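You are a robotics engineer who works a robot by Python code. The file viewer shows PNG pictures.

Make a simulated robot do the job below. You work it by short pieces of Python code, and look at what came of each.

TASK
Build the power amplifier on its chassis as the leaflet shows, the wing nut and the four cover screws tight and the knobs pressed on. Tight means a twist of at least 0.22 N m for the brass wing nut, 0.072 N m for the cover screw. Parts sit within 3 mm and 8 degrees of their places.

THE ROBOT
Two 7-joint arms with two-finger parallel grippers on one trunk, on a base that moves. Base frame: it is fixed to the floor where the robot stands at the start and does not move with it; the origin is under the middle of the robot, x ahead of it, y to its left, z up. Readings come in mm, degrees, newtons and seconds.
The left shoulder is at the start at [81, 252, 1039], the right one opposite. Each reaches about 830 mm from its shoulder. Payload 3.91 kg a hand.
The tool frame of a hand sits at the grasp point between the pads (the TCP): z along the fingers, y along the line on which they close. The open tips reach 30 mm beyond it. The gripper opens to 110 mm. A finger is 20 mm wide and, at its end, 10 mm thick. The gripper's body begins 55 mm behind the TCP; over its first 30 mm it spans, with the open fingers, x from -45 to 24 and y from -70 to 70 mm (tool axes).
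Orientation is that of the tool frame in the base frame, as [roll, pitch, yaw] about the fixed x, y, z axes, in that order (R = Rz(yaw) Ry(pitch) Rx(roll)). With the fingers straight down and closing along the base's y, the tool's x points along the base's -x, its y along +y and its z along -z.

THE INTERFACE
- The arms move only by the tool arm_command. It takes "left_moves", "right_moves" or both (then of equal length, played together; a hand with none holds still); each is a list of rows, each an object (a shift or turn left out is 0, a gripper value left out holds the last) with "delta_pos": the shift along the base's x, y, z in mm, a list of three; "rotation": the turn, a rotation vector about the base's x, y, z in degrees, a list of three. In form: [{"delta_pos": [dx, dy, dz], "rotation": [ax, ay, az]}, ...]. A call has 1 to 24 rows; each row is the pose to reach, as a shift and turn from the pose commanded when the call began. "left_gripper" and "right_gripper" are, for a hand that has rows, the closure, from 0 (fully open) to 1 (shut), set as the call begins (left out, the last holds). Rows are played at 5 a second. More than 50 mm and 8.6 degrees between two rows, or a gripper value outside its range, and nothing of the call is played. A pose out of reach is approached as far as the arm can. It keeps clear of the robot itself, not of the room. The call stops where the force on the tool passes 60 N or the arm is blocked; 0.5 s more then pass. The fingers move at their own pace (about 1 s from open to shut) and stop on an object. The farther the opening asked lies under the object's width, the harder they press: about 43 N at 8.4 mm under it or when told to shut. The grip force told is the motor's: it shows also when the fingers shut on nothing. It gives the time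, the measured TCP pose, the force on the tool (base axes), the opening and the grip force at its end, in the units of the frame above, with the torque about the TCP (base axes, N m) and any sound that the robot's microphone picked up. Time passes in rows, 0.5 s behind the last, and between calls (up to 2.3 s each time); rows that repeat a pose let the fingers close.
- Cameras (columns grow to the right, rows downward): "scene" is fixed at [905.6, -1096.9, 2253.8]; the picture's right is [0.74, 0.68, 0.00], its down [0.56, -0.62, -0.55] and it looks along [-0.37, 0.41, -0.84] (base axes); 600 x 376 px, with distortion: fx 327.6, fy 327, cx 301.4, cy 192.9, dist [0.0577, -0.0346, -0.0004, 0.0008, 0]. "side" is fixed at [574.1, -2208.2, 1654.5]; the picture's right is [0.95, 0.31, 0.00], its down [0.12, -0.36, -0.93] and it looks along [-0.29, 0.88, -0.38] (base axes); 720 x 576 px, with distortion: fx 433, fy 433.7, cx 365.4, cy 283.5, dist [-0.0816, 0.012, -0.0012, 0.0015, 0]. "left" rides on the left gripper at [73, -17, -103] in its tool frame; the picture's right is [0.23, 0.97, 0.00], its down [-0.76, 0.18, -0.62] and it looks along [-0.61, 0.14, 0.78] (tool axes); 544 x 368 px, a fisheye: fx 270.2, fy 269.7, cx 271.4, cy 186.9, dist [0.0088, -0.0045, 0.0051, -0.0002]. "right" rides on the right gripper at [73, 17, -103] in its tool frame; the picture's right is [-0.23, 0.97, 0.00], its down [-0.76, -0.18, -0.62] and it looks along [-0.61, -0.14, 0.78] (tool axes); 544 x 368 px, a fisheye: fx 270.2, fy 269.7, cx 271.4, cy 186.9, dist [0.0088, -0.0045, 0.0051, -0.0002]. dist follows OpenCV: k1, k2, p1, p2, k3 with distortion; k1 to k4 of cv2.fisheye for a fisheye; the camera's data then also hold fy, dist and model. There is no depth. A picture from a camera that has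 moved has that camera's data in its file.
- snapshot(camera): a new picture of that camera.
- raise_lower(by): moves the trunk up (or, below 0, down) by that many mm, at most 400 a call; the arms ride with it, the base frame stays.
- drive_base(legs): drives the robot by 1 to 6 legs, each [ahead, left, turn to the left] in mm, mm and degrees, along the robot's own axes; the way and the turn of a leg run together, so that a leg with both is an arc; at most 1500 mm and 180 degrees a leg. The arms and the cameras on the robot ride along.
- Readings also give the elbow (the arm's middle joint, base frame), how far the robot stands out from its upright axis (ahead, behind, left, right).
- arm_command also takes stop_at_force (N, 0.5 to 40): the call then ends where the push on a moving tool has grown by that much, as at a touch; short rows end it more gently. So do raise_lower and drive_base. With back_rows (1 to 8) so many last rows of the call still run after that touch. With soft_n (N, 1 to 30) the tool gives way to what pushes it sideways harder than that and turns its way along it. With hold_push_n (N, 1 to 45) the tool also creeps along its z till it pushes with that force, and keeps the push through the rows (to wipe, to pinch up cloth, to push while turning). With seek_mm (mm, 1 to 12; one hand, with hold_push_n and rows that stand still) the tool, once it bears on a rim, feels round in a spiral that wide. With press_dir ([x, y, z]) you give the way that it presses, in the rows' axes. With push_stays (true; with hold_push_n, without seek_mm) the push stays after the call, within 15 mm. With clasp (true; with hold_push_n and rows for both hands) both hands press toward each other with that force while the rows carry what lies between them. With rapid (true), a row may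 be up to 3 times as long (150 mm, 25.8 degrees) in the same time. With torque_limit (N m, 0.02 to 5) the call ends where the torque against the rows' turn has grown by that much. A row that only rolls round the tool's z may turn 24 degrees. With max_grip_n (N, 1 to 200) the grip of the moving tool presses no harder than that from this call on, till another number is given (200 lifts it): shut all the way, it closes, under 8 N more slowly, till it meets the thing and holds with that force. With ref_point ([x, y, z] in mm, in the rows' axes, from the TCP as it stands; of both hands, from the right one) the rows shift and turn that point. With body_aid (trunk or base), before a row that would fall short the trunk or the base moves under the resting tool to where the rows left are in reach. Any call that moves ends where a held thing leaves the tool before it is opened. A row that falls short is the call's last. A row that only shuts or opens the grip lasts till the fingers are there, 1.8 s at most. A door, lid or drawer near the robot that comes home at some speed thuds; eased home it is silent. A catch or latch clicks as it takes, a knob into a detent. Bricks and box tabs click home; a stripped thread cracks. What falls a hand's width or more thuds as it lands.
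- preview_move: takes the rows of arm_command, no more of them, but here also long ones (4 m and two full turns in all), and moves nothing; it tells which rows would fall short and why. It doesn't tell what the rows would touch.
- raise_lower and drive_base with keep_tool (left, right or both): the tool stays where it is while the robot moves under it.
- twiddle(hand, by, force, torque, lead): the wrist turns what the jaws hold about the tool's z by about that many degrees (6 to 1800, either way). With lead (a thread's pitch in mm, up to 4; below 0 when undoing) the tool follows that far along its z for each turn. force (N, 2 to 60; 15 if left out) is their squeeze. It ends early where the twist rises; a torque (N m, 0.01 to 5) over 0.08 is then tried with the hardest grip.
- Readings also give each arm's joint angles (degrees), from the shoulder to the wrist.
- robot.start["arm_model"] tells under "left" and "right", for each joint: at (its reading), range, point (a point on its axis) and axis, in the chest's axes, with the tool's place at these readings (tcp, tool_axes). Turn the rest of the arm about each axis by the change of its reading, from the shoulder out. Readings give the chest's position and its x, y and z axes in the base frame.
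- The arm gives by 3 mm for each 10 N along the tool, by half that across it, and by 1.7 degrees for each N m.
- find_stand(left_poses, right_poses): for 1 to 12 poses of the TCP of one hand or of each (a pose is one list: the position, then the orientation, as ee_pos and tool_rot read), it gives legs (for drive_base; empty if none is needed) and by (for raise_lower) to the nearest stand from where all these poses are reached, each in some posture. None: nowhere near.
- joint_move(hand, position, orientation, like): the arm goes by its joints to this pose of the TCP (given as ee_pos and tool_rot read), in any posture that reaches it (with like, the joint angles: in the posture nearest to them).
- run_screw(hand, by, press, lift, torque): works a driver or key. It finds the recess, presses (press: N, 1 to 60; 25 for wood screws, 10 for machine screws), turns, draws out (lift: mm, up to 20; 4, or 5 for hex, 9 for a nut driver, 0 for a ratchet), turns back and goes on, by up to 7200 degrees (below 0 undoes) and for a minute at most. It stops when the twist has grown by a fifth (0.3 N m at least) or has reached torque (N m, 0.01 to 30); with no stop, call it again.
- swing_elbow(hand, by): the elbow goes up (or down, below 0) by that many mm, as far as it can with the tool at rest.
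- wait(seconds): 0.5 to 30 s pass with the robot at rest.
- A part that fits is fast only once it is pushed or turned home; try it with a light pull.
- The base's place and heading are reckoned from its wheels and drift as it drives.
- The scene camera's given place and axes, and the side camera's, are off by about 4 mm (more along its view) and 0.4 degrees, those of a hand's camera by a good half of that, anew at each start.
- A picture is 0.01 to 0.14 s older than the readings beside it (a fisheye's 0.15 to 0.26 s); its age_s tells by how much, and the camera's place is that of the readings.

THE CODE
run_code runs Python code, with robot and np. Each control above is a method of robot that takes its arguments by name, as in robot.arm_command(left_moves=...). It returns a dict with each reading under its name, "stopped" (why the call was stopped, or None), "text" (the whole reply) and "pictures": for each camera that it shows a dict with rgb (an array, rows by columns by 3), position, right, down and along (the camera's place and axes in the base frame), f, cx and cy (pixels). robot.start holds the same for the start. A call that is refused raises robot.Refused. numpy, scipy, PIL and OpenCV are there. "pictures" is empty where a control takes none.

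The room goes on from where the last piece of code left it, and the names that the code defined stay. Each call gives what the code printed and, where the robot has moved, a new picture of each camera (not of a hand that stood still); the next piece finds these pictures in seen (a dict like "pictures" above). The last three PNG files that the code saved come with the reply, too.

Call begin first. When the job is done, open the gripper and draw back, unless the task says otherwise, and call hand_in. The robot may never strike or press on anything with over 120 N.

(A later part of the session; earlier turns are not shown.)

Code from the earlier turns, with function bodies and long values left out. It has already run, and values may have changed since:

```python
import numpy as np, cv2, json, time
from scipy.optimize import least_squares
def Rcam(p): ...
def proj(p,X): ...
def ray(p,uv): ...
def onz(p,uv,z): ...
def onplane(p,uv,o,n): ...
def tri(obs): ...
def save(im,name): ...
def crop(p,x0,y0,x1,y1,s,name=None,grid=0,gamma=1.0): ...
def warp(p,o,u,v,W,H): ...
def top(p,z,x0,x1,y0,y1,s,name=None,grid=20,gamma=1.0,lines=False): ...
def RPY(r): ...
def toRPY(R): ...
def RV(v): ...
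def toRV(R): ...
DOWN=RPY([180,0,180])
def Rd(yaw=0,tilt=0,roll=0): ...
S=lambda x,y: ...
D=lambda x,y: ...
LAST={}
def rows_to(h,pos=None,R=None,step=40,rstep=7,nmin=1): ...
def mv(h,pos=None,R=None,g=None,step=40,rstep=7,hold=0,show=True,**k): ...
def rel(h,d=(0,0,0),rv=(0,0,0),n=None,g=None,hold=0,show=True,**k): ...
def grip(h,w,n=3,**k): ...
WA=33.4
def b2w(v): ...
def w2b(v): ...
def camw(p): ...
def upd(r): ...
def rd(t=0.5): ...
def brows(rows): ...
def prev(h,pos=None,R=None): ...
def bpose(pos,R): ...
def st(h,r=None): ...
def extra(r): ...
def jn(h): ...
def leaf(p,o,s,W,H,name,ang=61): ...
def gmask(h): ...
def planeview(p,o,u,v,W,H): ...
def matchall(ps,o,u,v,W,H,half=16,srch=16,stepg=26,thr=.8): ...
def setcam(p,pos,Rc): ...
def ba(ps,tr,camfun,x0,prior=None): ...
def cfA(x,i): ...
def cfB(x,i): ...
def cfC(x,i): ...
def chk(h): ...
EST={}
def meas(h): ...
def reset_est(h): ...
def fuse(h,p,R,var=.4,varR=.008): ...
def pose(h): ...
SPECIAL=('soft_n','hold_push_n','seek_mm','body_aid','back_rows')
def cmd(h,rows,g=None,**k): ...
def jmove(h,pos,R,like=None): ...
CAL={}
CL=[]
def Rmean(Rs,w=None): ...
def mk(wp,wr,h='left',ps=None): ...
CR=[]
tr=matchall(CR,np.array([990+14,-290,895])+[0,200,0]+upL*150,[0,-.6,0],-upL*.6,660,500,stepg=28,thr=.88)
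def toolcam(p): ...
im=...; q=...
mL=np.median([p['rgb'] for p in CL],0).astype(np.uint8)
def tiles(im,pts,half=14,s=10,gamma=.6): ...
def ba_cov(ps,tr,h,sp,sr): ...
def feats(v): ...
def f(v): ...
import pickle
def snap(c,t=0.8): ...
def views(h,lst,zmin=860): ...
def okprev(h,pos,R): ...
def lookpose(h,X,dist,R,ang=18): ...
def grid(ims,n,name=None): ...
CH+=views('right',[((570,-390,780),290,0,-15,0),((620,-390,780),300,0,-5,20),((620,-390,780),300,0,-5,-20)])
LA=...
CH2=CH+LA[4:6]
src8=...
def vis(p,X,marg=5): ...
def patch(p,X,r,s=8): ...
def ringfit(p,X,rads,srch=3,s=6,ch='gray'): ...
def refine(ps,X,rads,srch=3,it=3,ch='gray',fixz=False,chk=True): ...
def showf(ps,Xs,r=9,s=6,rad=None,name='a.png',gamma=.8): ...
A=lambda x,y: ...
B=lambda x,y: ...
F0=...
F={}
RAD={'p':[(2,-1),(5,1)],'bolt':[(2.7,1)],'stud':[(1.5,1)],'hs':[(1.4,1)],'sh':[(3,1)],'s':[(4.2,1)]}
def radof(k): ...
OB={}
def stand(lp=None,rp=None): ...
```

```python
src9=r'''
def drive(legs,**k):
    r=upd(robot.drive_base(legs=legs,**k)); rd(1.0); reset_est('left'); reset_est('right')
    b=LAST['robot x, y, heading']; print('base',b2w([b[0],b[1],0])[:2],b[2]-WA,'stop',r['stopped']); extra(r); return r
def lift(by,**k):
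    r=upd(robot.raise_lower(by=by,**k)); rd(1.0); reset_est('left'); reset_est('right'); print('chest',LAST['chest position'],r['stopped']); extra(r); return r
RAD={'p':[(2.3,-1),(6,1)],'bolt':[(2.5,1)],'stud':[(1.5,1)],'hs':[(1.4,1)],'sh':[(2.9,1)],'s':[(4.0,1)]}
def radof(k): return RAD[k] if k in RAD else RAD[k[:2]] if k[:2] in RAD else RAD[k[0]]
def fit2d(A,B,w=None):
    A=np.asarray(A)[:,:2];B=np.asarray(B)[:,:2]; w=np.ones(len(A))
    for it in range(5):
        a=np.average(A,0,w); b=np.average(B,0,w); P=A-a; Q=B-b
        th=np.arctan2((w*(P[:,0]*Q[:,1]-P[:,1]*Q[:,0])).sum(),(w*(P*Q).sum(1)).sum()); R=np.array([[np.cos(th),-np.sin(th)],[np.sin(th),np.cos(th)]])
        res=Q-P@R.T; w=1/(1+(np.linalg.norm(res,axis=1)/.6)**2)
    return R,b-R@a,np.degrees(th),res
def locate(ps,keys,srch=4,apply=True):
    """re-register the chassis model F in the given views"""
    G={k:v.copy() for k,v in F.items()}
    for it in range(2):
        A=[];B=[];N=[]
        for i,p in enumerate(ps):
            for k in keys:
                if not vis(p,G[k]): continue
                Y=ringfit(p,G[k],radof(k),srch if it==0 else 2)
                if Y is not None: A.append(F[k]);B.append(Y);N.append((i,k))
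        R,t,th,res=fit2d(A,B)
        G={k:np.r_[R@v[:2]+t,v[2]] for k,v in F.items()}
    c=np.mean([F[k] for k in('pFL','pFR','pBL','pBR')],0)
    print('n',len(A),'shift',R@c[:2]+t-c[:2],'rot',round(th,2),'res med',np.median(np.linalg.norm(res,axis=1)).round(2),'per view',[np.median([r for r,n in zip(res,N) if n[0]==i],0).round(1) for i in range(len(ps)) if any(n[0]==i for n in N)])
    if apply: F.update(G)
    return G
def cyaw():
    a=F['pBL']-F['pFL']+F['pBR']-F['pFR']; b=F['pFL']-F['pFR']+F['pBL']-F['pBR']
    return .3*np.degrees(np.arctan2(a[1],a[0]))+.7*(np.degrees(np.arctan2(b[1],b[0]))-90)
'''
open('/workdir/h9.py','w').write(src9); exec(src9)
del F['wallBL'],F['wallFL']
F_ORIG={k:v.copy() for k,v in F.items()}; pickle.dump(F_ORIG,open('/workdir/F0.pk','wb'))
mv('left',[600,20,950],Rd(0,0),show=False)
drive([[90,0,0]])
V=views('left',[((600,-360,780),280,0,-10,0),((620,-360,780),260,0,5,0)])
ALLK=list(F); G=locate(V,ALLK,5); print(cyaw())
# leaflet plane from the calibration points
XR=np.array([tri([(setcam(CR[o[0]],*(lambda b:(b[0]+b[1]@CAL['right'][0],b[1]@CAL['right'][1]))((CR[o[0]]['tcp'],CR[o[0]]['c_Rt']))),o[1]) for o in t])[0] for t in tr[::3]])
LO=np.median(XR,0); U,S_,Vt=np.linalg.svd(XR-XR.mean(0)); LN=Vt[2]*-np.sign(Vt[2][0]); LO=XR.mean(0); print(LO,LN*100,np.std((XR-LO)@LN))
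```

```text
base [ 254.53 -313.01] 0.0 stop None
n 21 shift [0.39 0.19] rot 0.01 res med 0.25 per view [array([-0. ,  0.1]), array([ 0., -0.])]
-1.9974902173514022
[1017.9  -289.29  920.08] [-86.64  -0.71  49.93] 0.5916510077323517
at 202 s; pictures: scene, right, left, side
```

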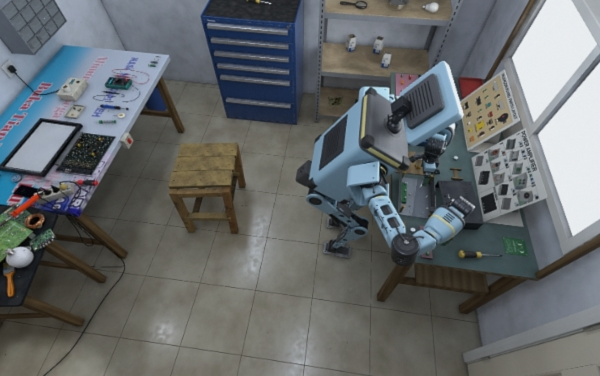

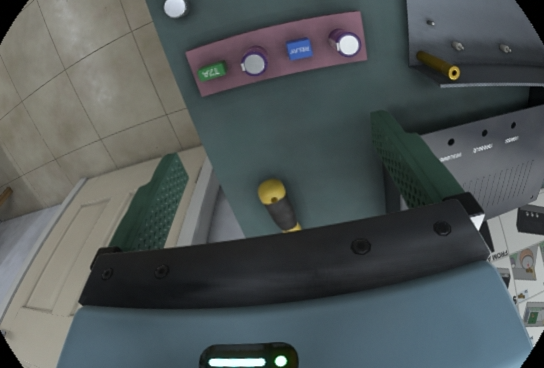

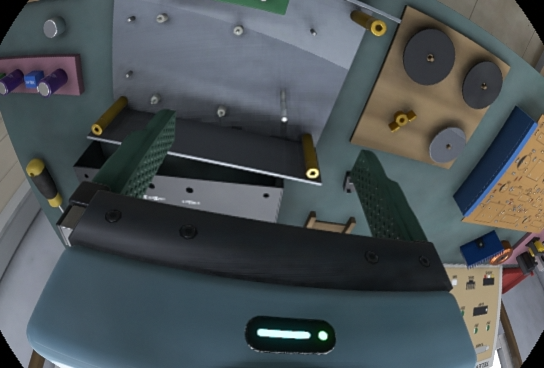

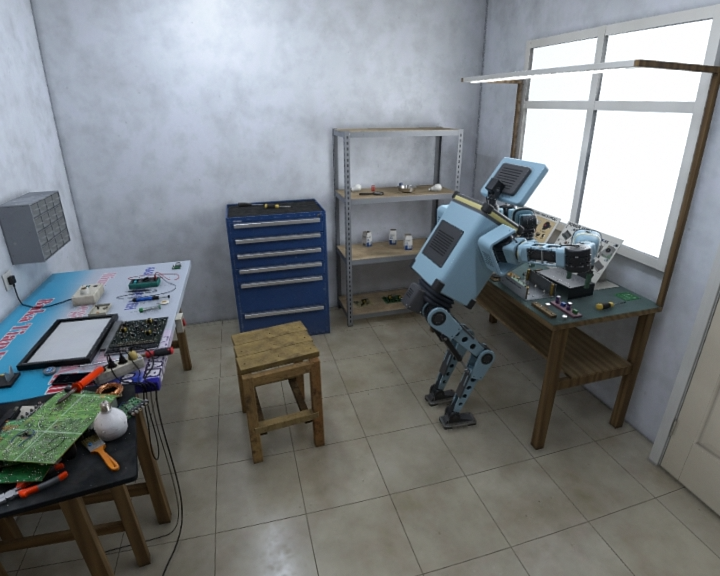

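```python
LU=np.array([.499,0.004,.866]); LRt=np.cross(LU,LN); LRt*=-np.sign(LRt[1]); LU=np.cross(LN,LRt); LU*=np.sign(LU[2])
LC=LO+LU*((895-LO[2])/LU[2])
def lpt(y,up): return LC+LRt*(LC[1]-y)+LU*up
def closeup(h,y,up,tilt=78,ang=10,clr=18,W=100,H=80,s=9):
    X=lpt(y,up); R=Rd(0,tilt)
    for dist in range(100,260,2):
        T=lookpose(h,X,dist,R,ang)
        c=min((T+R@[a,b*65,30]-LO)@LN for a in(-10,10) for b in(-1,1))
        if c>=clr: break
    Tb=T+LN*50
    ok,t=okprev(h,Tb,R)
    if not ok: print(t); return
    mv(h,Tb,R,show=False); ok,t=okprev(h,T,R)
    if not ok: print(t); T=(T+Tb)/2
    r=mv(h,T,R,step=15,stop_at_force=4,show=False); print(dist,T,r['stopped'])
    ims=[]
    for j in range(4):
        p=snap(h); ims.append(warp(p,X-LRt*W/2+LU*H/2,LRt/s,-LU/s,W*s,H*s).astype(np.float32))
        if j<3: rel(h,LRt*1.3*(-1)**j+LU*.9,show=False)
    g0=cv2.cvtColor(ims[0],7); acc=ims[0].copy()
    for im in ims[1:]:
        M=np.eye(2,3,dtype=np.float32); d=cv2.phaseCorrelate(g0.copy(),cv2.cvtColor(im,7),cv2.createHanningWindow(g0.shape[::-1],5))[0]; M[:,2]=d
        try: _,M=cv2.findTransformECC(g0,cv2.cvtColor(im,7),M,cv2.MOTION_AFFINE,(3,50,1e-5),None,5)
        except Exception as e: pass
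        acc+=cv2.warpAffine(im,M,g0.shape[::-1],flags=cv2.INTER_CUBIC+cv2.WARP_INVERSE_MAP)
    acc/=len(ims); acc=acc+1.2*(acc-cv2.GaussianBlur(acc,(0,0),4)); acc=np.clip(acc/np.percentile(acc,97),0,1)**.75*255
    mv(h,Tb,R,show=False)
    return acc.astype(np.uint8)
mv('left',[760,-200,980],Rd(0,40),show=False)
i2=closeup('left',-200,82); save(i2,'a.png')
i6=closeup('left',-135,-15,tilt=70); save(i6,'b.png')
i4=closeup('left',-385,75); save(i4,'c.png')
```

```text
144 [1015.65 -182.72 1021.04] None
148 [ 970.71 -118.14  941.09] None
144 [1013.67 -367.65 1014.96] None
at 232 s; pictures: scene, left, side, a.png, b.png, c.png
```

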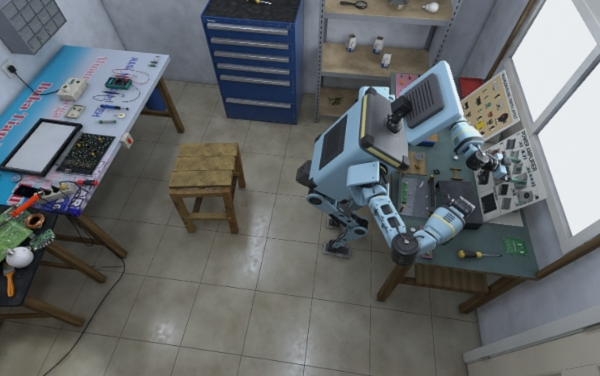

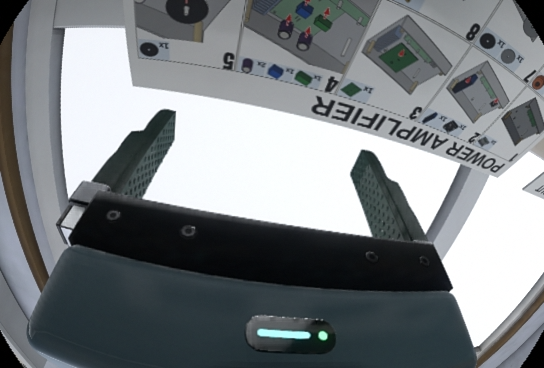

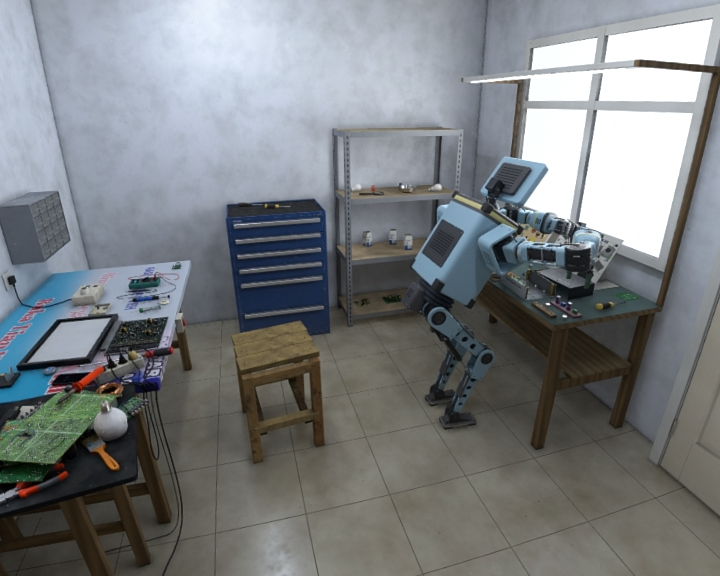

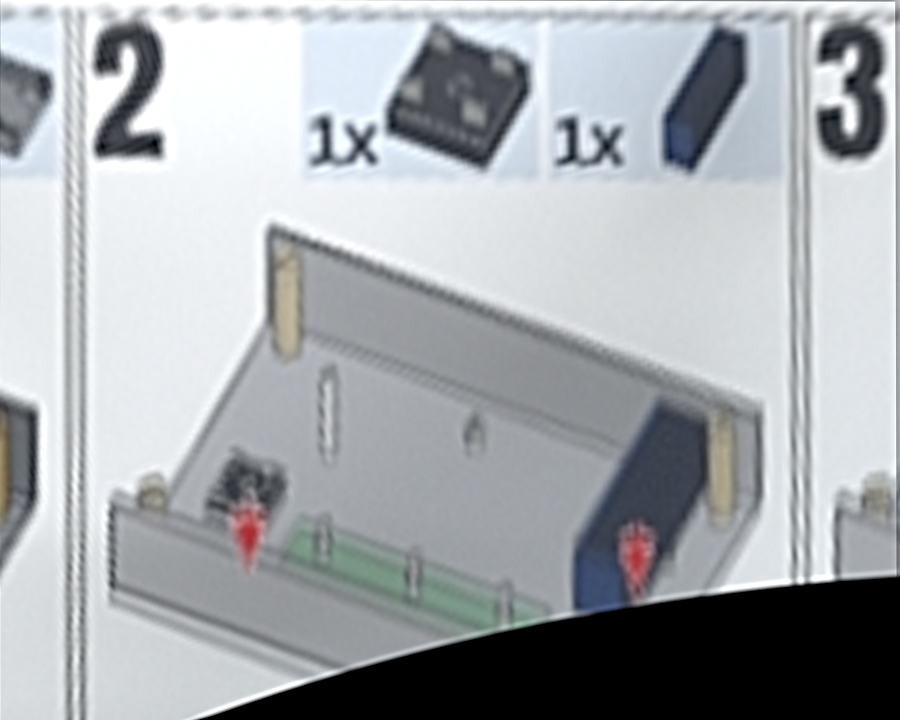

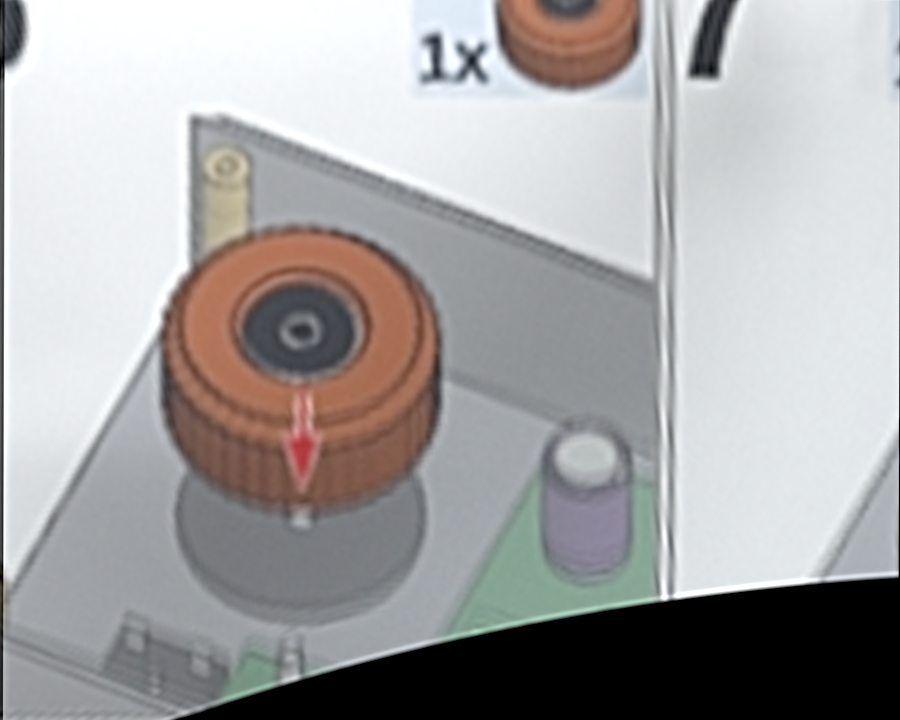

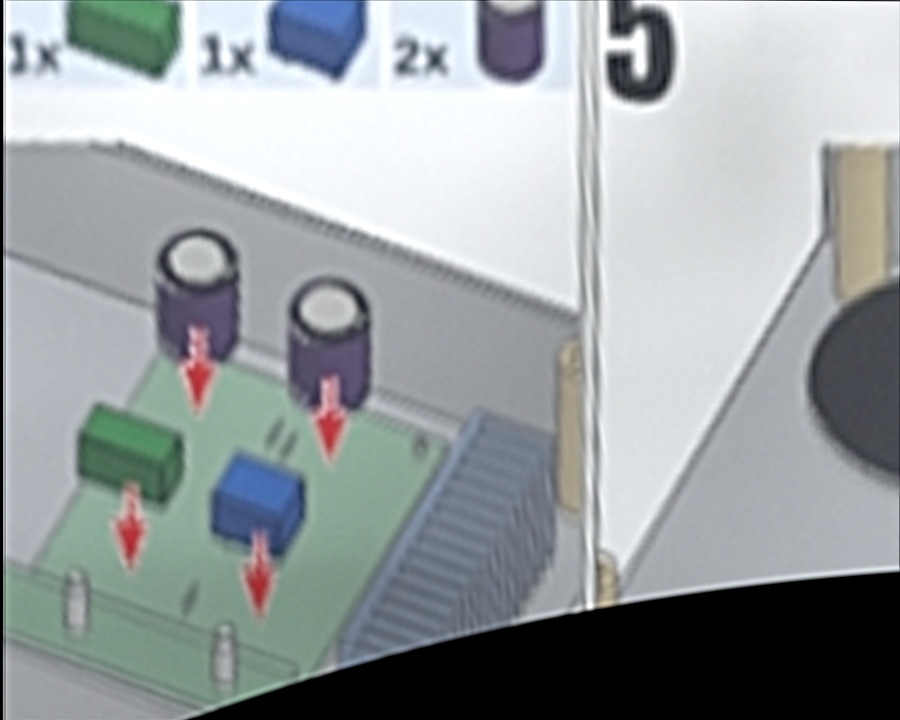

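```python
mv('left',[800,-200,960],Rd(0,20),show=False)
RV_=views('left',[((725,-200,778),190,11,25,0),((725,-200,778),190,11,-10,0),((725,-200,778),190,60,10,0)],zmin=835)
Xr,ob=refine(RV_+LA[2:4],[725,-200,778],[(2.6,-1)]); print(Xr,len(ob),[o[2][:2] for o in ob])
grid([top(p,Xr[2],Xr[0]-26,Xr[0]+26,Xr[1]-26,Xr[1]+26,8,grid=10,gamma=.6) for p in RV_],3,'a.png')
# finger profile on the plane x=+9.5 of the tool frame
q=setcam(dict(CL[0],rgb=mL),*CAL['left'])
im=warp(q,[9.5,-95,-70],[0,1/6,0],[0,0,1/6],60*6,105*6); im2=warp(q,[9.5,35,-70],[0,1/6,0],[0,0,1/6],60*6,105*6)
for I,y0 in((im,-95),(im2,35)):
    for z in range(-60,31,10):
        cv2.putText(I,str(z),(0,(z+70)*6+4),0,.4,(255,255,0),1)
        for y in range(y0,y0+60,5): cv2.circle(I,((y-y0)*6,(z+70)*6),1,(255,0,0) if y%10 else (255,255,0),-1)
    for y in range(y0+5,y0+60,10): cv2.putText(I,str(y),((y-y0)*6-10,12),0,.4,(255,255,0),1)
save(np.hstack([im,im2]),'b.png')
```

```text
skip (725, -200, 778) 11 25 [ 704.63 -186.64  856.7 ] 829.5097142719014 every row is in reach
skip (725, -200, 778) 11 -10 [ 752.04 -177.43  852.47] 822.9280206915415 every row is in reach
skip (725, -200, 778) 60 10 [ 712.04 -188.45  858.53] 828.9881254148521 every row is in reach
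[ 724.86 -200.23  778.  ] 1 [array([ 724.86, -200.23])]
Traceback (most recent call last):
  File "code34", line 5, in <module>
    grid([top(p,Xr[2],Xr[0]-26,Xr[0]+26,Xr[1]-26,Xr[1]+26,8,grid=10,gamma=.6) for p in RV_],3,'a.png')
    ~~~~^^^^^^^^^^^^^^^^^^^^^^^^^^^^^^^^^^^^^^^^^^^^^^^^^^^^^^^^^^^^^^^^^^^^^^^^^^^^^^^^^^^^^^^^^^^^^^
ValueError: need at least one array to concatenate
at 234 s; pictures: scene, left, side
```

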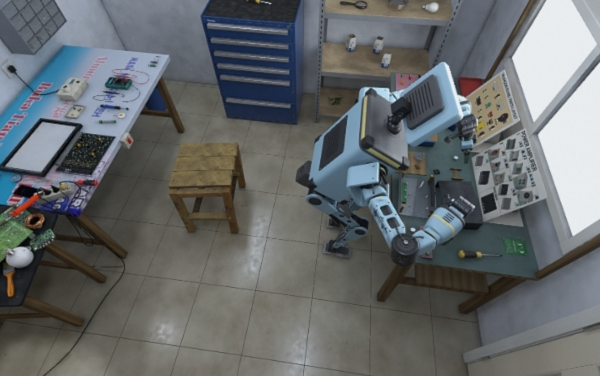

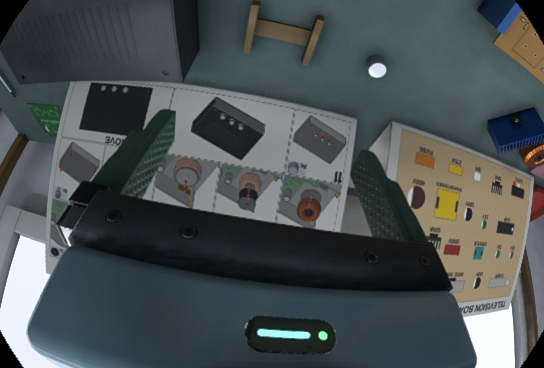

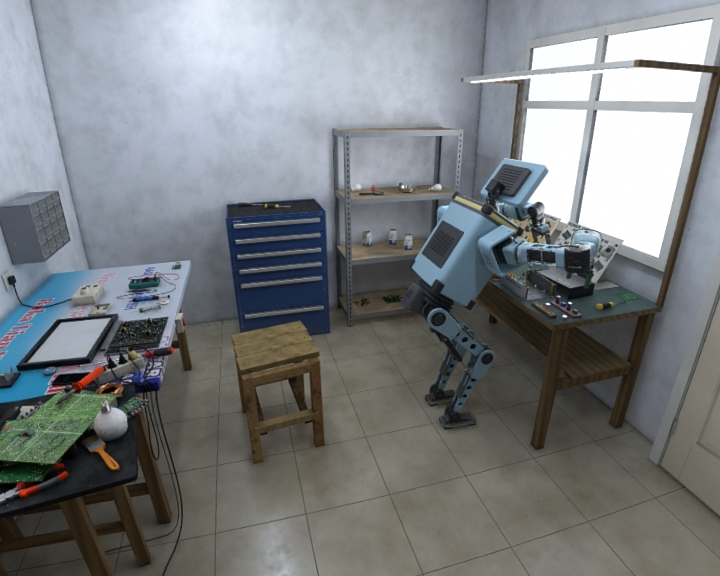

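```python
RV_=views('left',[((725,-195,778),202,11,25,0),((725,-195,778),205,11,-10,0),((725,-195,778),202,60,10,0)],zmin=835)
Xr,ob=refine(RV_+LA[2:4],[725,-200,778],[(2.6,-1)]); print(Xr,len(ob),[o[2][:2] for o in ob])
grid([top(p,Xr[2],Xr[0]-26,Xr[0]+26,Xr[1]-26,Xr[1]+26,8,grid=10,gamma=.6) for p in RV_],3,'a.png')
q=setcam(dict(CL[0],rgb=mL),*CAL['left'])
im=warp(q,[9.5,-95,-70],[0,1/6,0],[0,0,1/6],60*6,105*6); im2=warp(q,[9.5,35,-70],[0,1/6,0],[0,0,1/6],60*6,105*6)
for I,y0 in((im,-95),(im2,35)):
    for z in range(-60,31,10):
        cv2.putText(I,str(z),(0,(z+70)*6+4),0,.4,(255,255,0),1)
        for y in range(y0,y0+60,5): cv2.circle(I,((y-y0)*6,(z+70)*6),1,(255,0,0) if y%10 else (255,255,0),-1)
    for y in range(y0+5,y0+60,10): cv2.putText(I,str(y),((y-y0)*6-10,12),0,.4,(255,255,0),1)
save(np.hstack([im,im2]),'b.png')
```

```text
[ 728.47 -201.54  753.16] 3 [array([ 728.56, -201.64]), array([ 728.97, -201.64]), array([ 727.43, -201.36])]
at 242 s; pictures: scene, left, side, a.png, b.png
```

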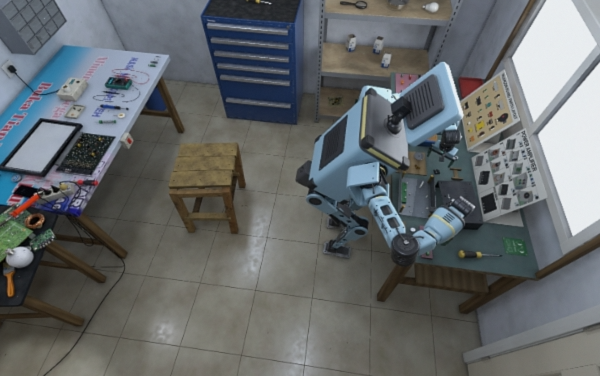

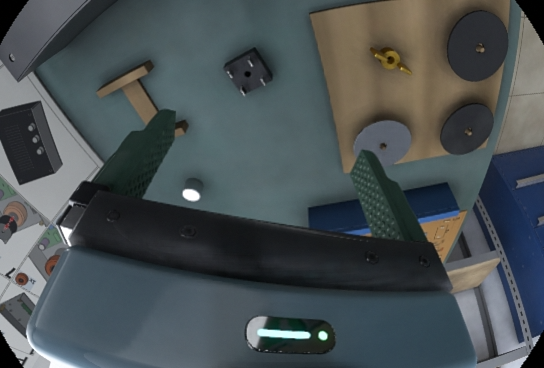

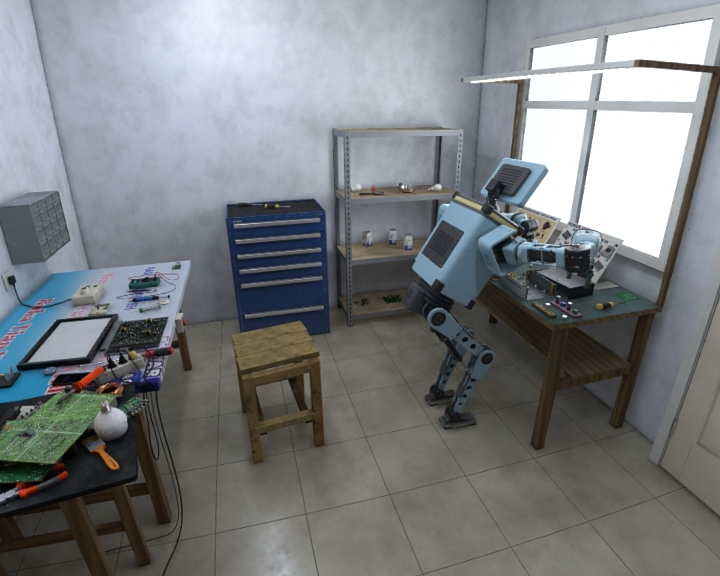

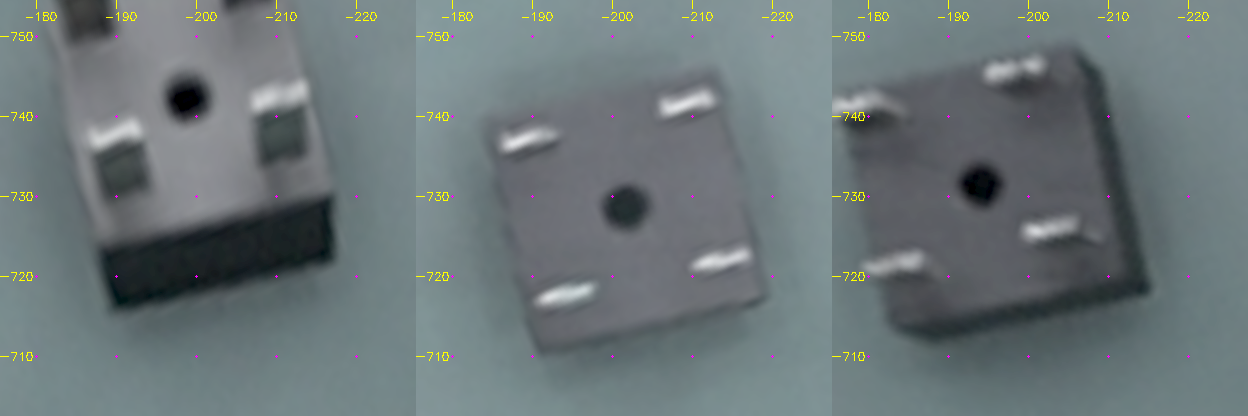

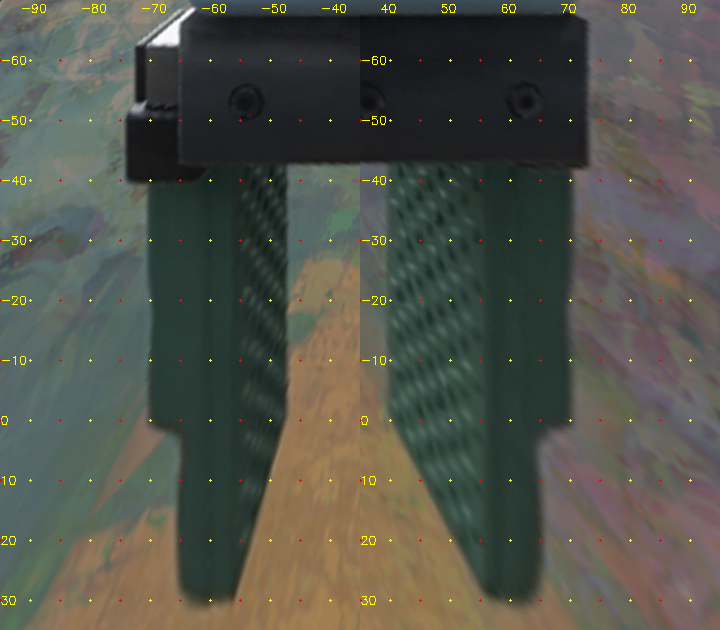

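```python
def trit(ps,xy,z):
    return tri([(p,proj(p,[a[0],a[1],z])) for p,a in zip(ps,xy) if a is not None])
Xr,res=trit(RV_,[(742.2,-198.9),(728.7,-201.6),(731.4,-194.1)],753.16); print(Xr,res)
Xr,ob=refine(RV_+LA[2:4],Xr,[(2.6,-1)],2); print(Xr,len(ob),[o[2][:2] for o in ob])
# front lower corners
print(trit(RV_,[(715.8,-189.5),(710.5,-190.8),(712,-188.2)],753.16),trit(RV_,[(722,-217.4),(717,-219.2),(718,-215.5)],753.16))
grid([top(p,Xr[2],Xr[0]-22,Xr[0]+22,Xr[1]-22,Xr[1]+22,9,grid=10,gamma=.6) for p in RV_],3,'a.png')
grid([top(p,769,510,580,-370,-265,5.5,grid=10,gamma=.8) for p in (CH[4],CH[6],LA[4],V[0])],2,'b.png')
```

```text
[ 726.6  -201.27  771.12] [-0.19  0.06  0.1   0.3   0.3  -0.16]
[ 726.13 -201.26  771.21] 5 [array([ 726.35, -201.21]), array([ 726.25, -201.51]), array([ 726.83, -201.24]), array([ 725.56, -200.54]), array([ 724.89, -201.53])]
(array([ 710.52, -191.01,  760.34]), array([-0.25, -0.16, -0.13,  0.44,  0.47,  0.14])) (array([ 716.4 , -217.93,  760.82]), array([-0.55,  0.07,  0.7 ,  0.26,  0.11, -0.27]))
at 242 s; pictures: a.png, b.png
```

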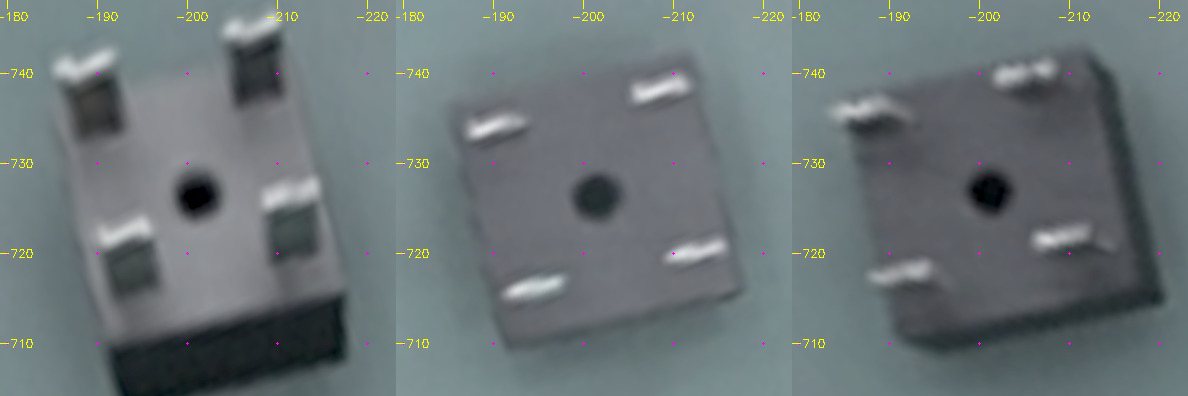

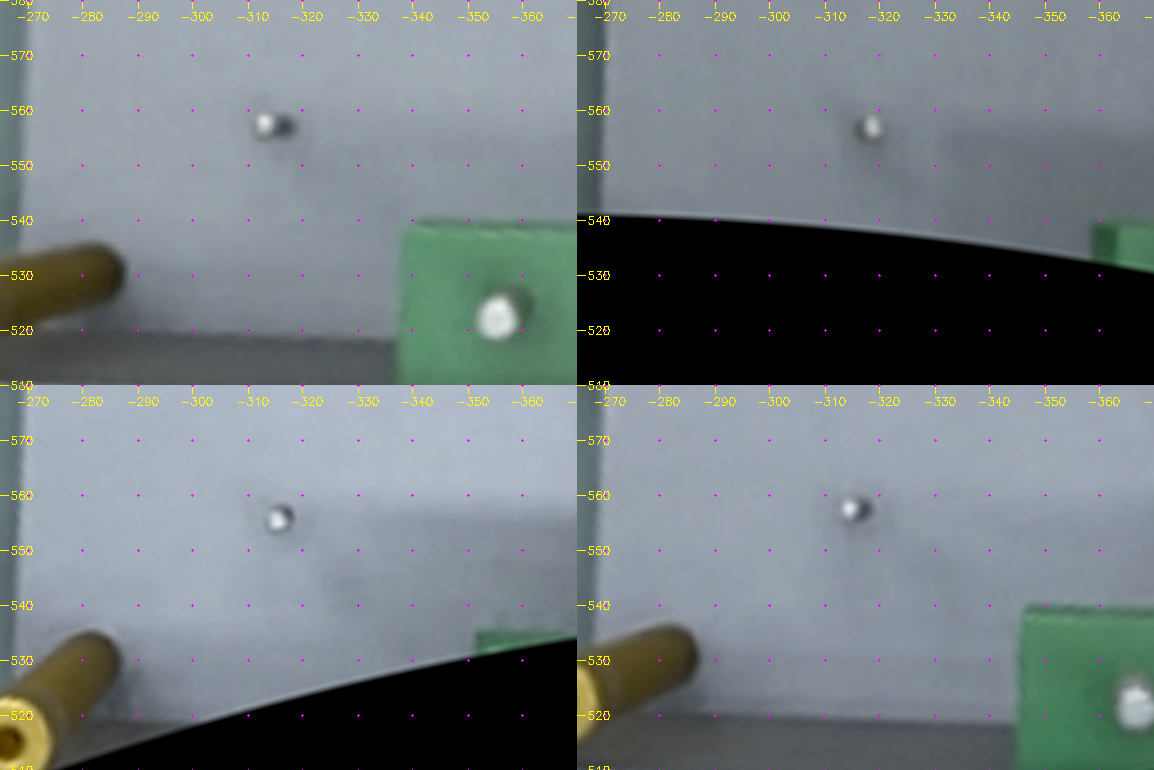

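```python
src10=r'''
def touch(h,d,f=3,n=None,**k):
    d=np.asarray(d,float); n=n or int(min(24,max(2,np.ceil(np.linalg.norm(d)/1.0))))
    r=rel(h,d,n=n,stop_at_force=f,show=False,**k); st(h,r); extra(r); return r
def force(h,t=1.0):
    r=rd(t); return r[h+'_mean force']
def settle(h,n=3,a=2.0,ax=(0,0,1)):
    """jog to get fresh readings and tighten the pose estimate"""
    for i in range(n):
        rel(h,np.array(ax)*a,hold=1,show=False); rel(h,-np.array(ax)*a,hold=1,show=False)
def go(h,pos,R=None,g=None,**k):
    """move, then trim once with the refined estimate"""
    r=mv(h,pos,R,g,hold=1,show=False,**k)
    if r['stopped']: st(h,r); extra(r); return r
    p,Rr=pose(h)
    if np.linalg.norm(p-pos)>.15 or (R is not None and np.linalg.norm(toRV(R@Rr.T))>.1): r=mv(h,pos,R,hold=1,show=False)
    st(h,r); return r
def G_(w): return float(np.clip(1-w/110,0,1))
def tooly(p): 
    return setcam(p,*CAL[p['hand']])
'''
open('/workdir/h10.py','w').write(src10); exec(src10)
h='left'; Rg=Rd(12.2)
go(h,[726.5,-201.3,850],Rg,g=G_(46))
go(h,[726.5,-201.3,800],Rg)
p=snap(h); Y=ringfit(p,[726.3,-201.3,771.1],[(2.6,-1)]); print('hole',Y,'tcp',p['tcp'])
r=touch(h,[0,0,-14],3,n=20)
print(force(h),LAST['left_ee_pos'])
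```

```text
left pos [ 727.8  -201.64  850.5 ] dR [ 0.1 -0.2 12.2] F [-0.14 -0.03 -0.5 ] T [ 0.02 -0.01  0.01] w 45.5 gf 0.1 stop None
left pos [ 726.55 -200.81  800.5 ] dR [ 0.1 -0.2 12.2] F [ 0.44 -0.05  0.2 ] T [-0.02 -0.02 -0.02] w 45.5 gf 0.0 stop None
hole [ 726.54 -201.85  771.1 ] tcp [ 726.45 -201.02  800.22]
left pos [ 725.61 -201.51  789.7 ] dR [ 0.1 -0.1 12.2] F [-0.31  0.08  1.2 ] T [0.   0.02 0.  ] w 45.4 gf 0.0 stop stopped in row 18 (left hand): the force on the tool changed by as much as was asked; the commanded pose now lies on the row's line, as far along as the tool got
  >> left joints allow a turn about the tool's z of: [260.0, -90.0]
  >> stopped in row 18 (left hand): the force on the tool changed by as much as was asked; the commanded pose now lies on the row's line, as far along as the tool got
[0.11 0.49 0.15] [ 725.64 -201.65  789.7 ]
at 252 s; pictures: scene, left, side
```

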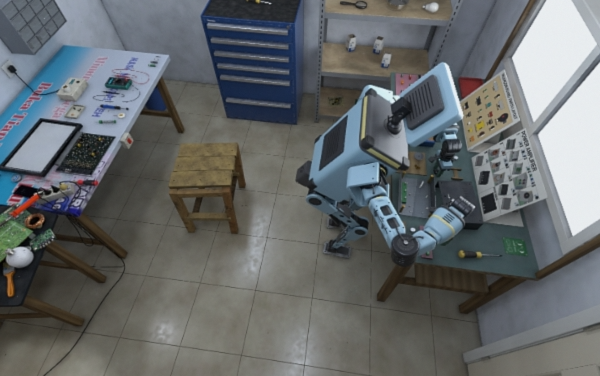

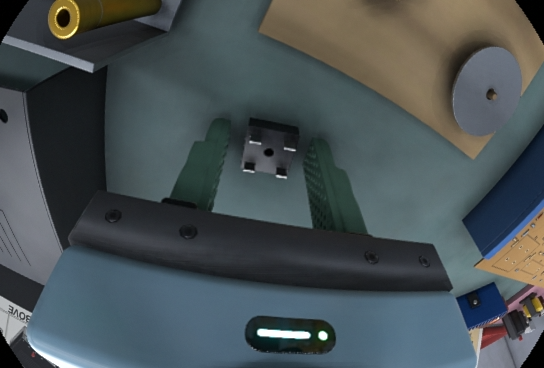

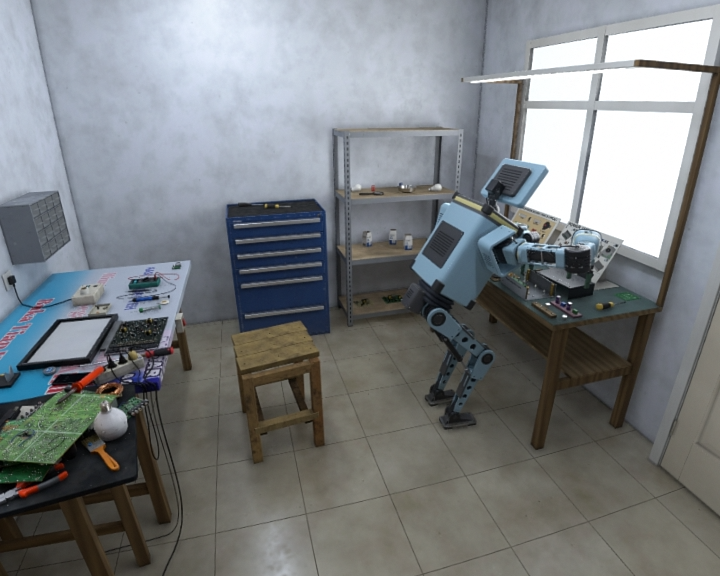

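```python
src11=r'''
def cmd(h,rows,g=None,**k):
    a={h+'_moves':brows(rows)}
    if g is not None: a[h+'_gripper']=float(g)
    rp=np.asarray(k.get('ref_point',[0,0,0]),float)
    for q in('press_dir','ref_point'):
        if q in k: k[q]=w2b(k[q])
    LAST.pop(h+'_mean force',None)
    r=upd(robot.arm_command(**a,**k)); e=EST[h]; p0=e['p'].copy(); R0=e['R'].copy()
    d=np.array(rows[-1].get('delta_pos',[0,0,0]),float); rv=np.array(rows[-1].get('rotation',[0,0,0]),float); Q=RV(rv)
    e['p']=p0+d+rp-Q@rp; e['R']=Q@R0
    p,R=meas(h); F=np.linalg.norm(LAST[h+'_contact_force']); sp=any(q in k for q in SPECIAL)
    if r['stopped'] and not sp and "row's line" in r['stopped'] and np.linalg.norm(rv)<1 and np.linalg.norm(d)>.3:
        t=(p-p0)@d/(d@d); e['p']=p0+t*d; e['R']=RV(rv*t)@R0; e['P']+=.05
        if np.linalg.norm(p-e['p'])>4: reset_est(h)
    elif r['stopped'] or sp: reset_est(h); e=EST[h]; e['P']=1.0; e['PR']=.03
    elif F<3 and (np.linalg.norm(p-e['p'])>4 or np.linalg.norm(toRV(R@e['R'].T))>1.5):
        print('  !! off target',p-e['p'],toRV(R@e['R'].T)); extra(r); reset_est(h)
    else:
        e['P']+=(.0015*np.linalg.norm(d))**2+(.004*np.linalg.norm(rv))**2; e['PR']+=(.0002*np.linalg.norm(d))**2+(.001*np.linalg.norm(rv))**2
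        if F<2.5 and np.linalg.norm(p-e['last'])>.35: fuse(h,p,R,.5,.02)
        e['last']=p
    for l in r['text'].split('\n'):
        if any(w in l.lower() for w in('sound','click','thud','crack','heard')): print('  SOUND>',l)
    return r
def extra(r):
    for l in r['text'].split('\n'):
        if not l.startswith(('left_','right_','clock','trunk tr','robot x','stands out','chest')) and "row's line" not in l and 'allow a turn' not in l: print('  >>',l)
def st(h,r=None):
    r=r or LAST; R=RPY(r[h+'_tool_rot']); s=r.get('stopped')
    if s and "row's line" in s and 'as much as was asked' in s: s='TOUCH '+s[8:17]
    print(h,'pos',np.array(r[h+'_ee_pos']).round(1),'est',EST[h]['p'].round(1),'dR',toRPY(R@DOWN.T).round(1),'F',np.array(r.get(h+'_mean force',r[h+'_contact_force'])).round(1),'T',np.array(r[h+'_ft_torque']),'w',r[h+'_width'],'gf',r[h+'_gripper_force'],s or '')
def intool(p,X): return p['Rt'].T@(np.asarray(X,float)-p['tcp'])
def handview(p,zt,r=30,s=10,c=(0,0),gamma=.7,name=None,gridmm=10):
    """view of the plane z=zt of the tool frame; up = -x tool, left = +y tool"""
    q=tooly(p); n=int(2*r*s)+1
    im=warp(q,[c[0]-r,c[1]+r,zt],[0,-1/s,0],[1/s,0,0],n,n); im=(255*(im/255.)**gamma).astype(np.uint8)
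    for x in np.arange(np.ceil((c[0]-r)/gridmm)*gridmm,c[0]+r+.01,gridmm):
        Y=int(round((x-c[0]+r)*s)); cv2.putText(im,'%d'%x,(2,Y+4),0,.38,(255,255,0),1)
        for y in np.arange(np.ceil((c[1]-r)/gridmm)*gridmm,c[1]+r+.01,gridmm):
            X=int(round((c[1]+r-y)*s)); cv2.circle(im,(X,Y),1,(255,0,255),-1)
            if Y<gridmm*s: cv2.putText(im,'%d'%y,(X-8,12),0,.38,(255,255,0),1)
    if name: save(im,name)
    return im
'''
open('/workdir/h11.py','w').write(src11); exec(src11)
EST[h]['p'][:2]=[726.35,-201.3]; EST[h]['P']=.15
go(h,[726.5,-201.5,792],Rg)
r=grip(h,0,n=6,max_grip_n=25); print(force(h))
p0=snap(h); Y=ringfit(p0,[726.3,-201.3,771.1],[(2.6,-1)]); print('hole',Y,'in tool',intool(p0,Y))
rel(h,[0,0,20],n=3); rel(h,[0,0,75])
p1=snap(h)
grid([handview(p0,20.9,25),handview(p1,20.9,25)],2,'a.png')
```

```text
left pos [ 725.8 -201.8  791.8] est [ 726.5 -201.5  792. ] dR [ 0.1  0.4 12.3] F [-0.6 -0.5 -0.3] T [ 0.04  0.   -0.01] w 45.6 gf 0.2 
left pos [ 725.7 -201.8  791.7] est [ 726.5 -201.5  792. ] dR [ 0.1  0.4 12.3] F [-0.1 -0.2  0. ] T [-0.05 -0.   -0.02] w 27.1 gf 22.8 
[-0.11  0.03 -0.24]
hole [ 726.24 -202.17  771.1 ] in tool [ 0.06 -0.32 20.73]
left pos [ 725.9 -202.   812.7] est [ 726.4 -201.7  812.1] dR [ 0.1  0.4 12.3] F [-0.1 -0.4 -1.1] T [-0.02  0.01  0.  ] w 27.1 gf 22.3 
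left pos [ 725.3 -202.7  887.8] est [ 726.2 -201.9  887.2] dR [ 0.2  0.3 12.2] F [0.3 0.1 0.1] T [-0.01 -0.04  0.01] w 27.1 gf 22.8
at 259 s; pictures: scene, left, side, a.png
```

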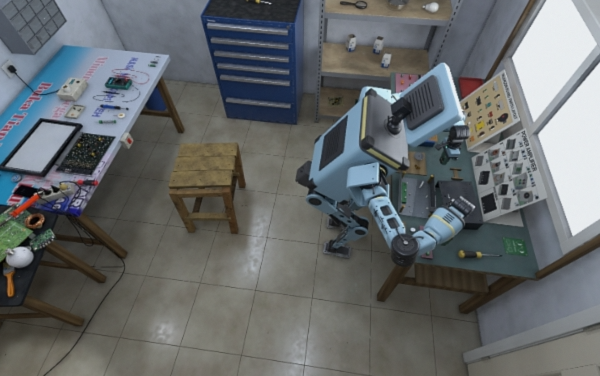

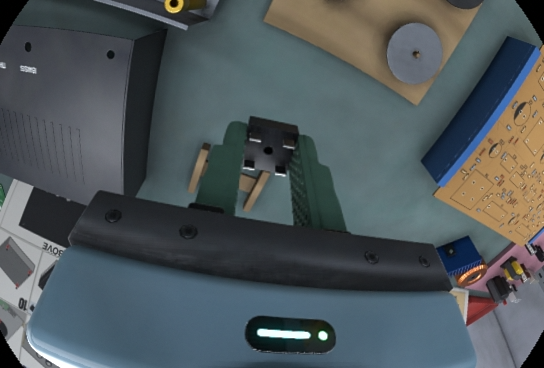

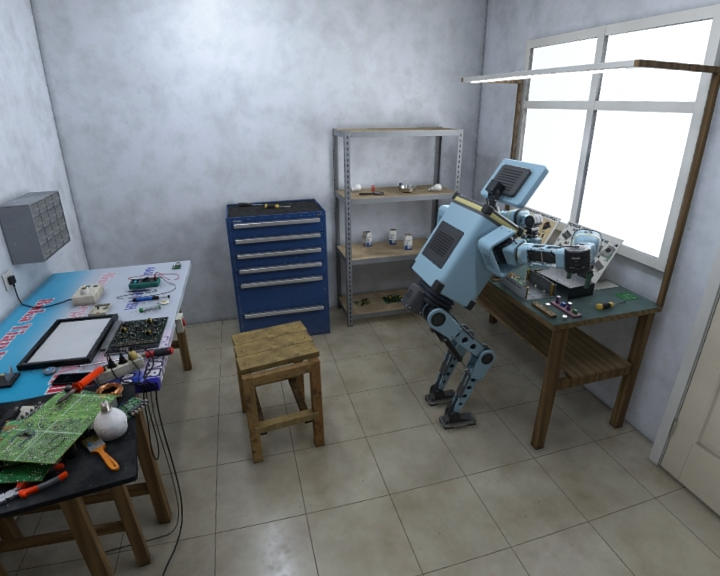

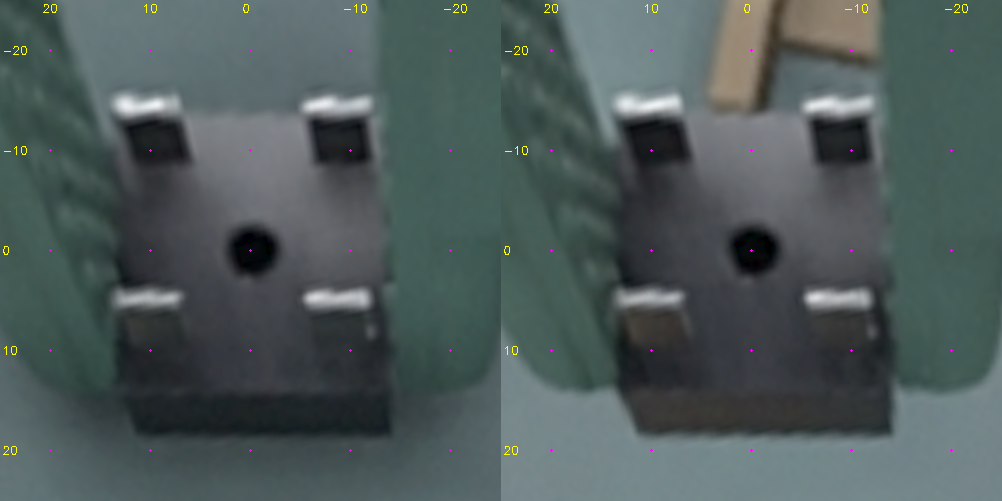

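```python
src12=r'''
def seen_shift(p,keys,srch=3,model=None,rads=None):
    model=model or F; D={}
    for k in keys:
        if not vis2(p,model[k]): continue
        Y=ringfit(p,model[k],(rads or {}).get(k) or radof(k),srch)
        if Y is not None: D[k]=(Y-model[k])[:2]
    return D
def vis2(p,X,m=6):
    u=proj(p,X); 
    if not(m<u[0]<544-m and m<u[1]<300) or np.hypot(u[0]-272,u[1]-184)>285: return False
    c=intool(p,X); cam=CAL[p['hand']][0]
    for z in np.arange(-64,min(31,c[2]),2.):
        q=cam+(c-cam)*(z-cam[2])/(c[2]-cam[2])
        if z<-53 and q[0]<26 and abs(q[1])<72: return False
        if abs(q[0])<12 and p['w']/2-2<abs(q[1])<p['w']/2+17: return False
    return True
def held(p,o): return p['tcp']+p['Rt']@np.asarray(o,float)
def level(h,R,tol=.15):
    """trim the real orientation to R"""
    p=snap(h); e=toRV(R@p['Rt'].T)
    if np.linalg.norm(e)>tol: rel(h,rv=e,hold=1,show=False)
    return e
'''
open('/workdir/h12.py','w').write(src12); exec(src12)
Rp=Rd(cyaw()); o=np.array([0.05,-.3,31.8])
T=F['stud'].copy(); T[2]=892
go(h,T,Rp); T[2]=853; go(h,T,Rp)
p=snap(h); D=seen_shift(p,ALLK); print(D); print('held',held(p,o),'stud',F['stud'])
showf([p],[F['stud']],r=10,s=12)
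```

```text
left pos [ 557.5 -316.2  890.8] est [ 557.5 -316.4  891.8] dR [-0.3 -0.1 -1.9] F [ 0.1 -0.7  0.5] T [-0.02  0.    0.01] w 27.1 gf 22.0 
left pos [ 557.9 -316.1  853.1] est [ 557.6 -316.4  853. ] dR [ 0.1  0.1 -1.8] F [-0.5 -0.3 -0.1] T [-0.01 -0.   -0.01] w 27.1 gf 22.7 
{'pFL': array([-0.33, -0.75]), 'pBR': array([-0.04, -1.31]), 'stud': array([ 0.4 , -0.84]), 'hs1': array([ 0.44, -0.4 ]), 'hs2': array([ 0.17, -0.33]), 'sFL': array([ 0.37, -0.87]), 'sFR': array([ 0.14, -0.58]), 'sh1': array([ 0.86, -2.21]), 'sh2': array([ 0.37, -1.37]), 'sh3': array([ 0.32, -0.99])}
held [ 557.89 -316.68  821.67] stud [ 557.54 -316.47  784.4 ]
at 263 s; pictures: scene, left, side, a.png
```

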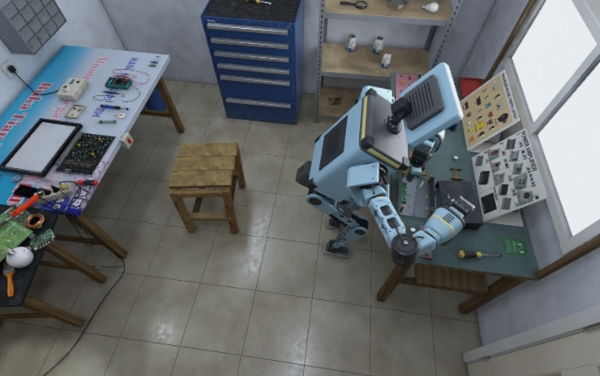

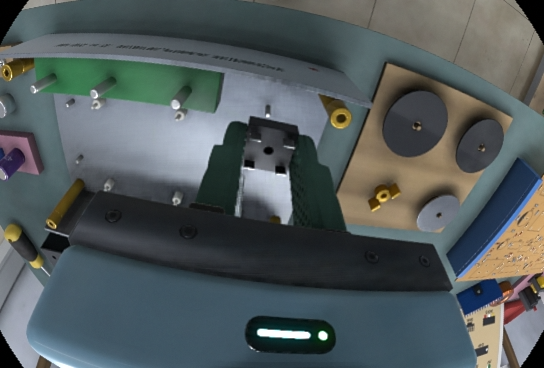

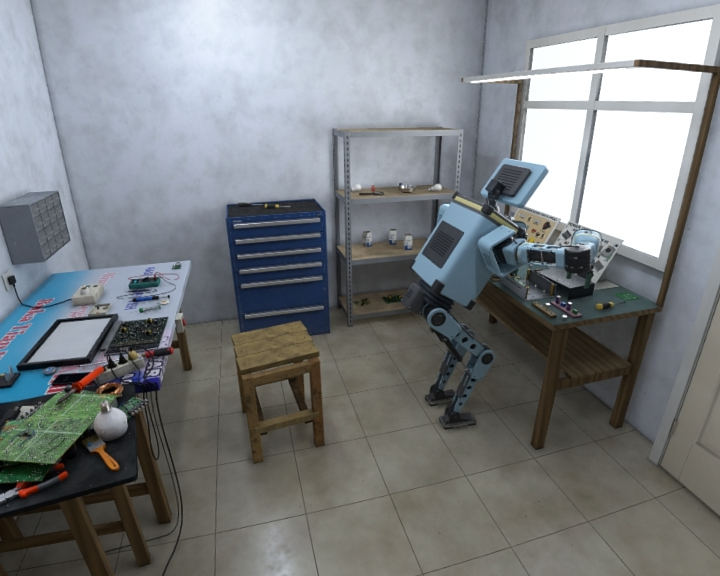

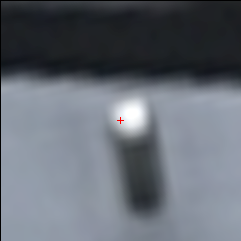

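```python
rel(h,[-.05,-.6,-32],n=4,hold=1)
p=snap(h); D=seen_shift(p,['sFL','sFR','hs1','hs2','sBL','sBR']); print(D,'held',held(p,o))
r=touch(h,[0,0,-24],3,n=24); print(force(h))
```

```text
left pos [ 557.6 -318.3  822. ] est [ 557.7 -317.2  821.3] dR [ 0.1  0.1 -1.8] F [-0.3 -0.1  0.1] T [ 0.02  0.02 -0.02] w 27.1 gf 22.2 
{'sFR': array([ 0.99, -0.97]), 'hs1': array([ 1.3 , -0.56])} held [ 557.62 -317.73  789.7 ]
left pos [ 557.6 -318.4  801.8] est [ 557.7 -317.3  801.8] dR [ 0.1  0.1 -1.8] F [0.1 0.7 0.4] T [ 0.01 -0.01  0.03] w 27.1 gf 22.7 TOUCH in row 23
[-0.02  0.47 -0.05]
at 271 s; pictures: scene, left, side
```

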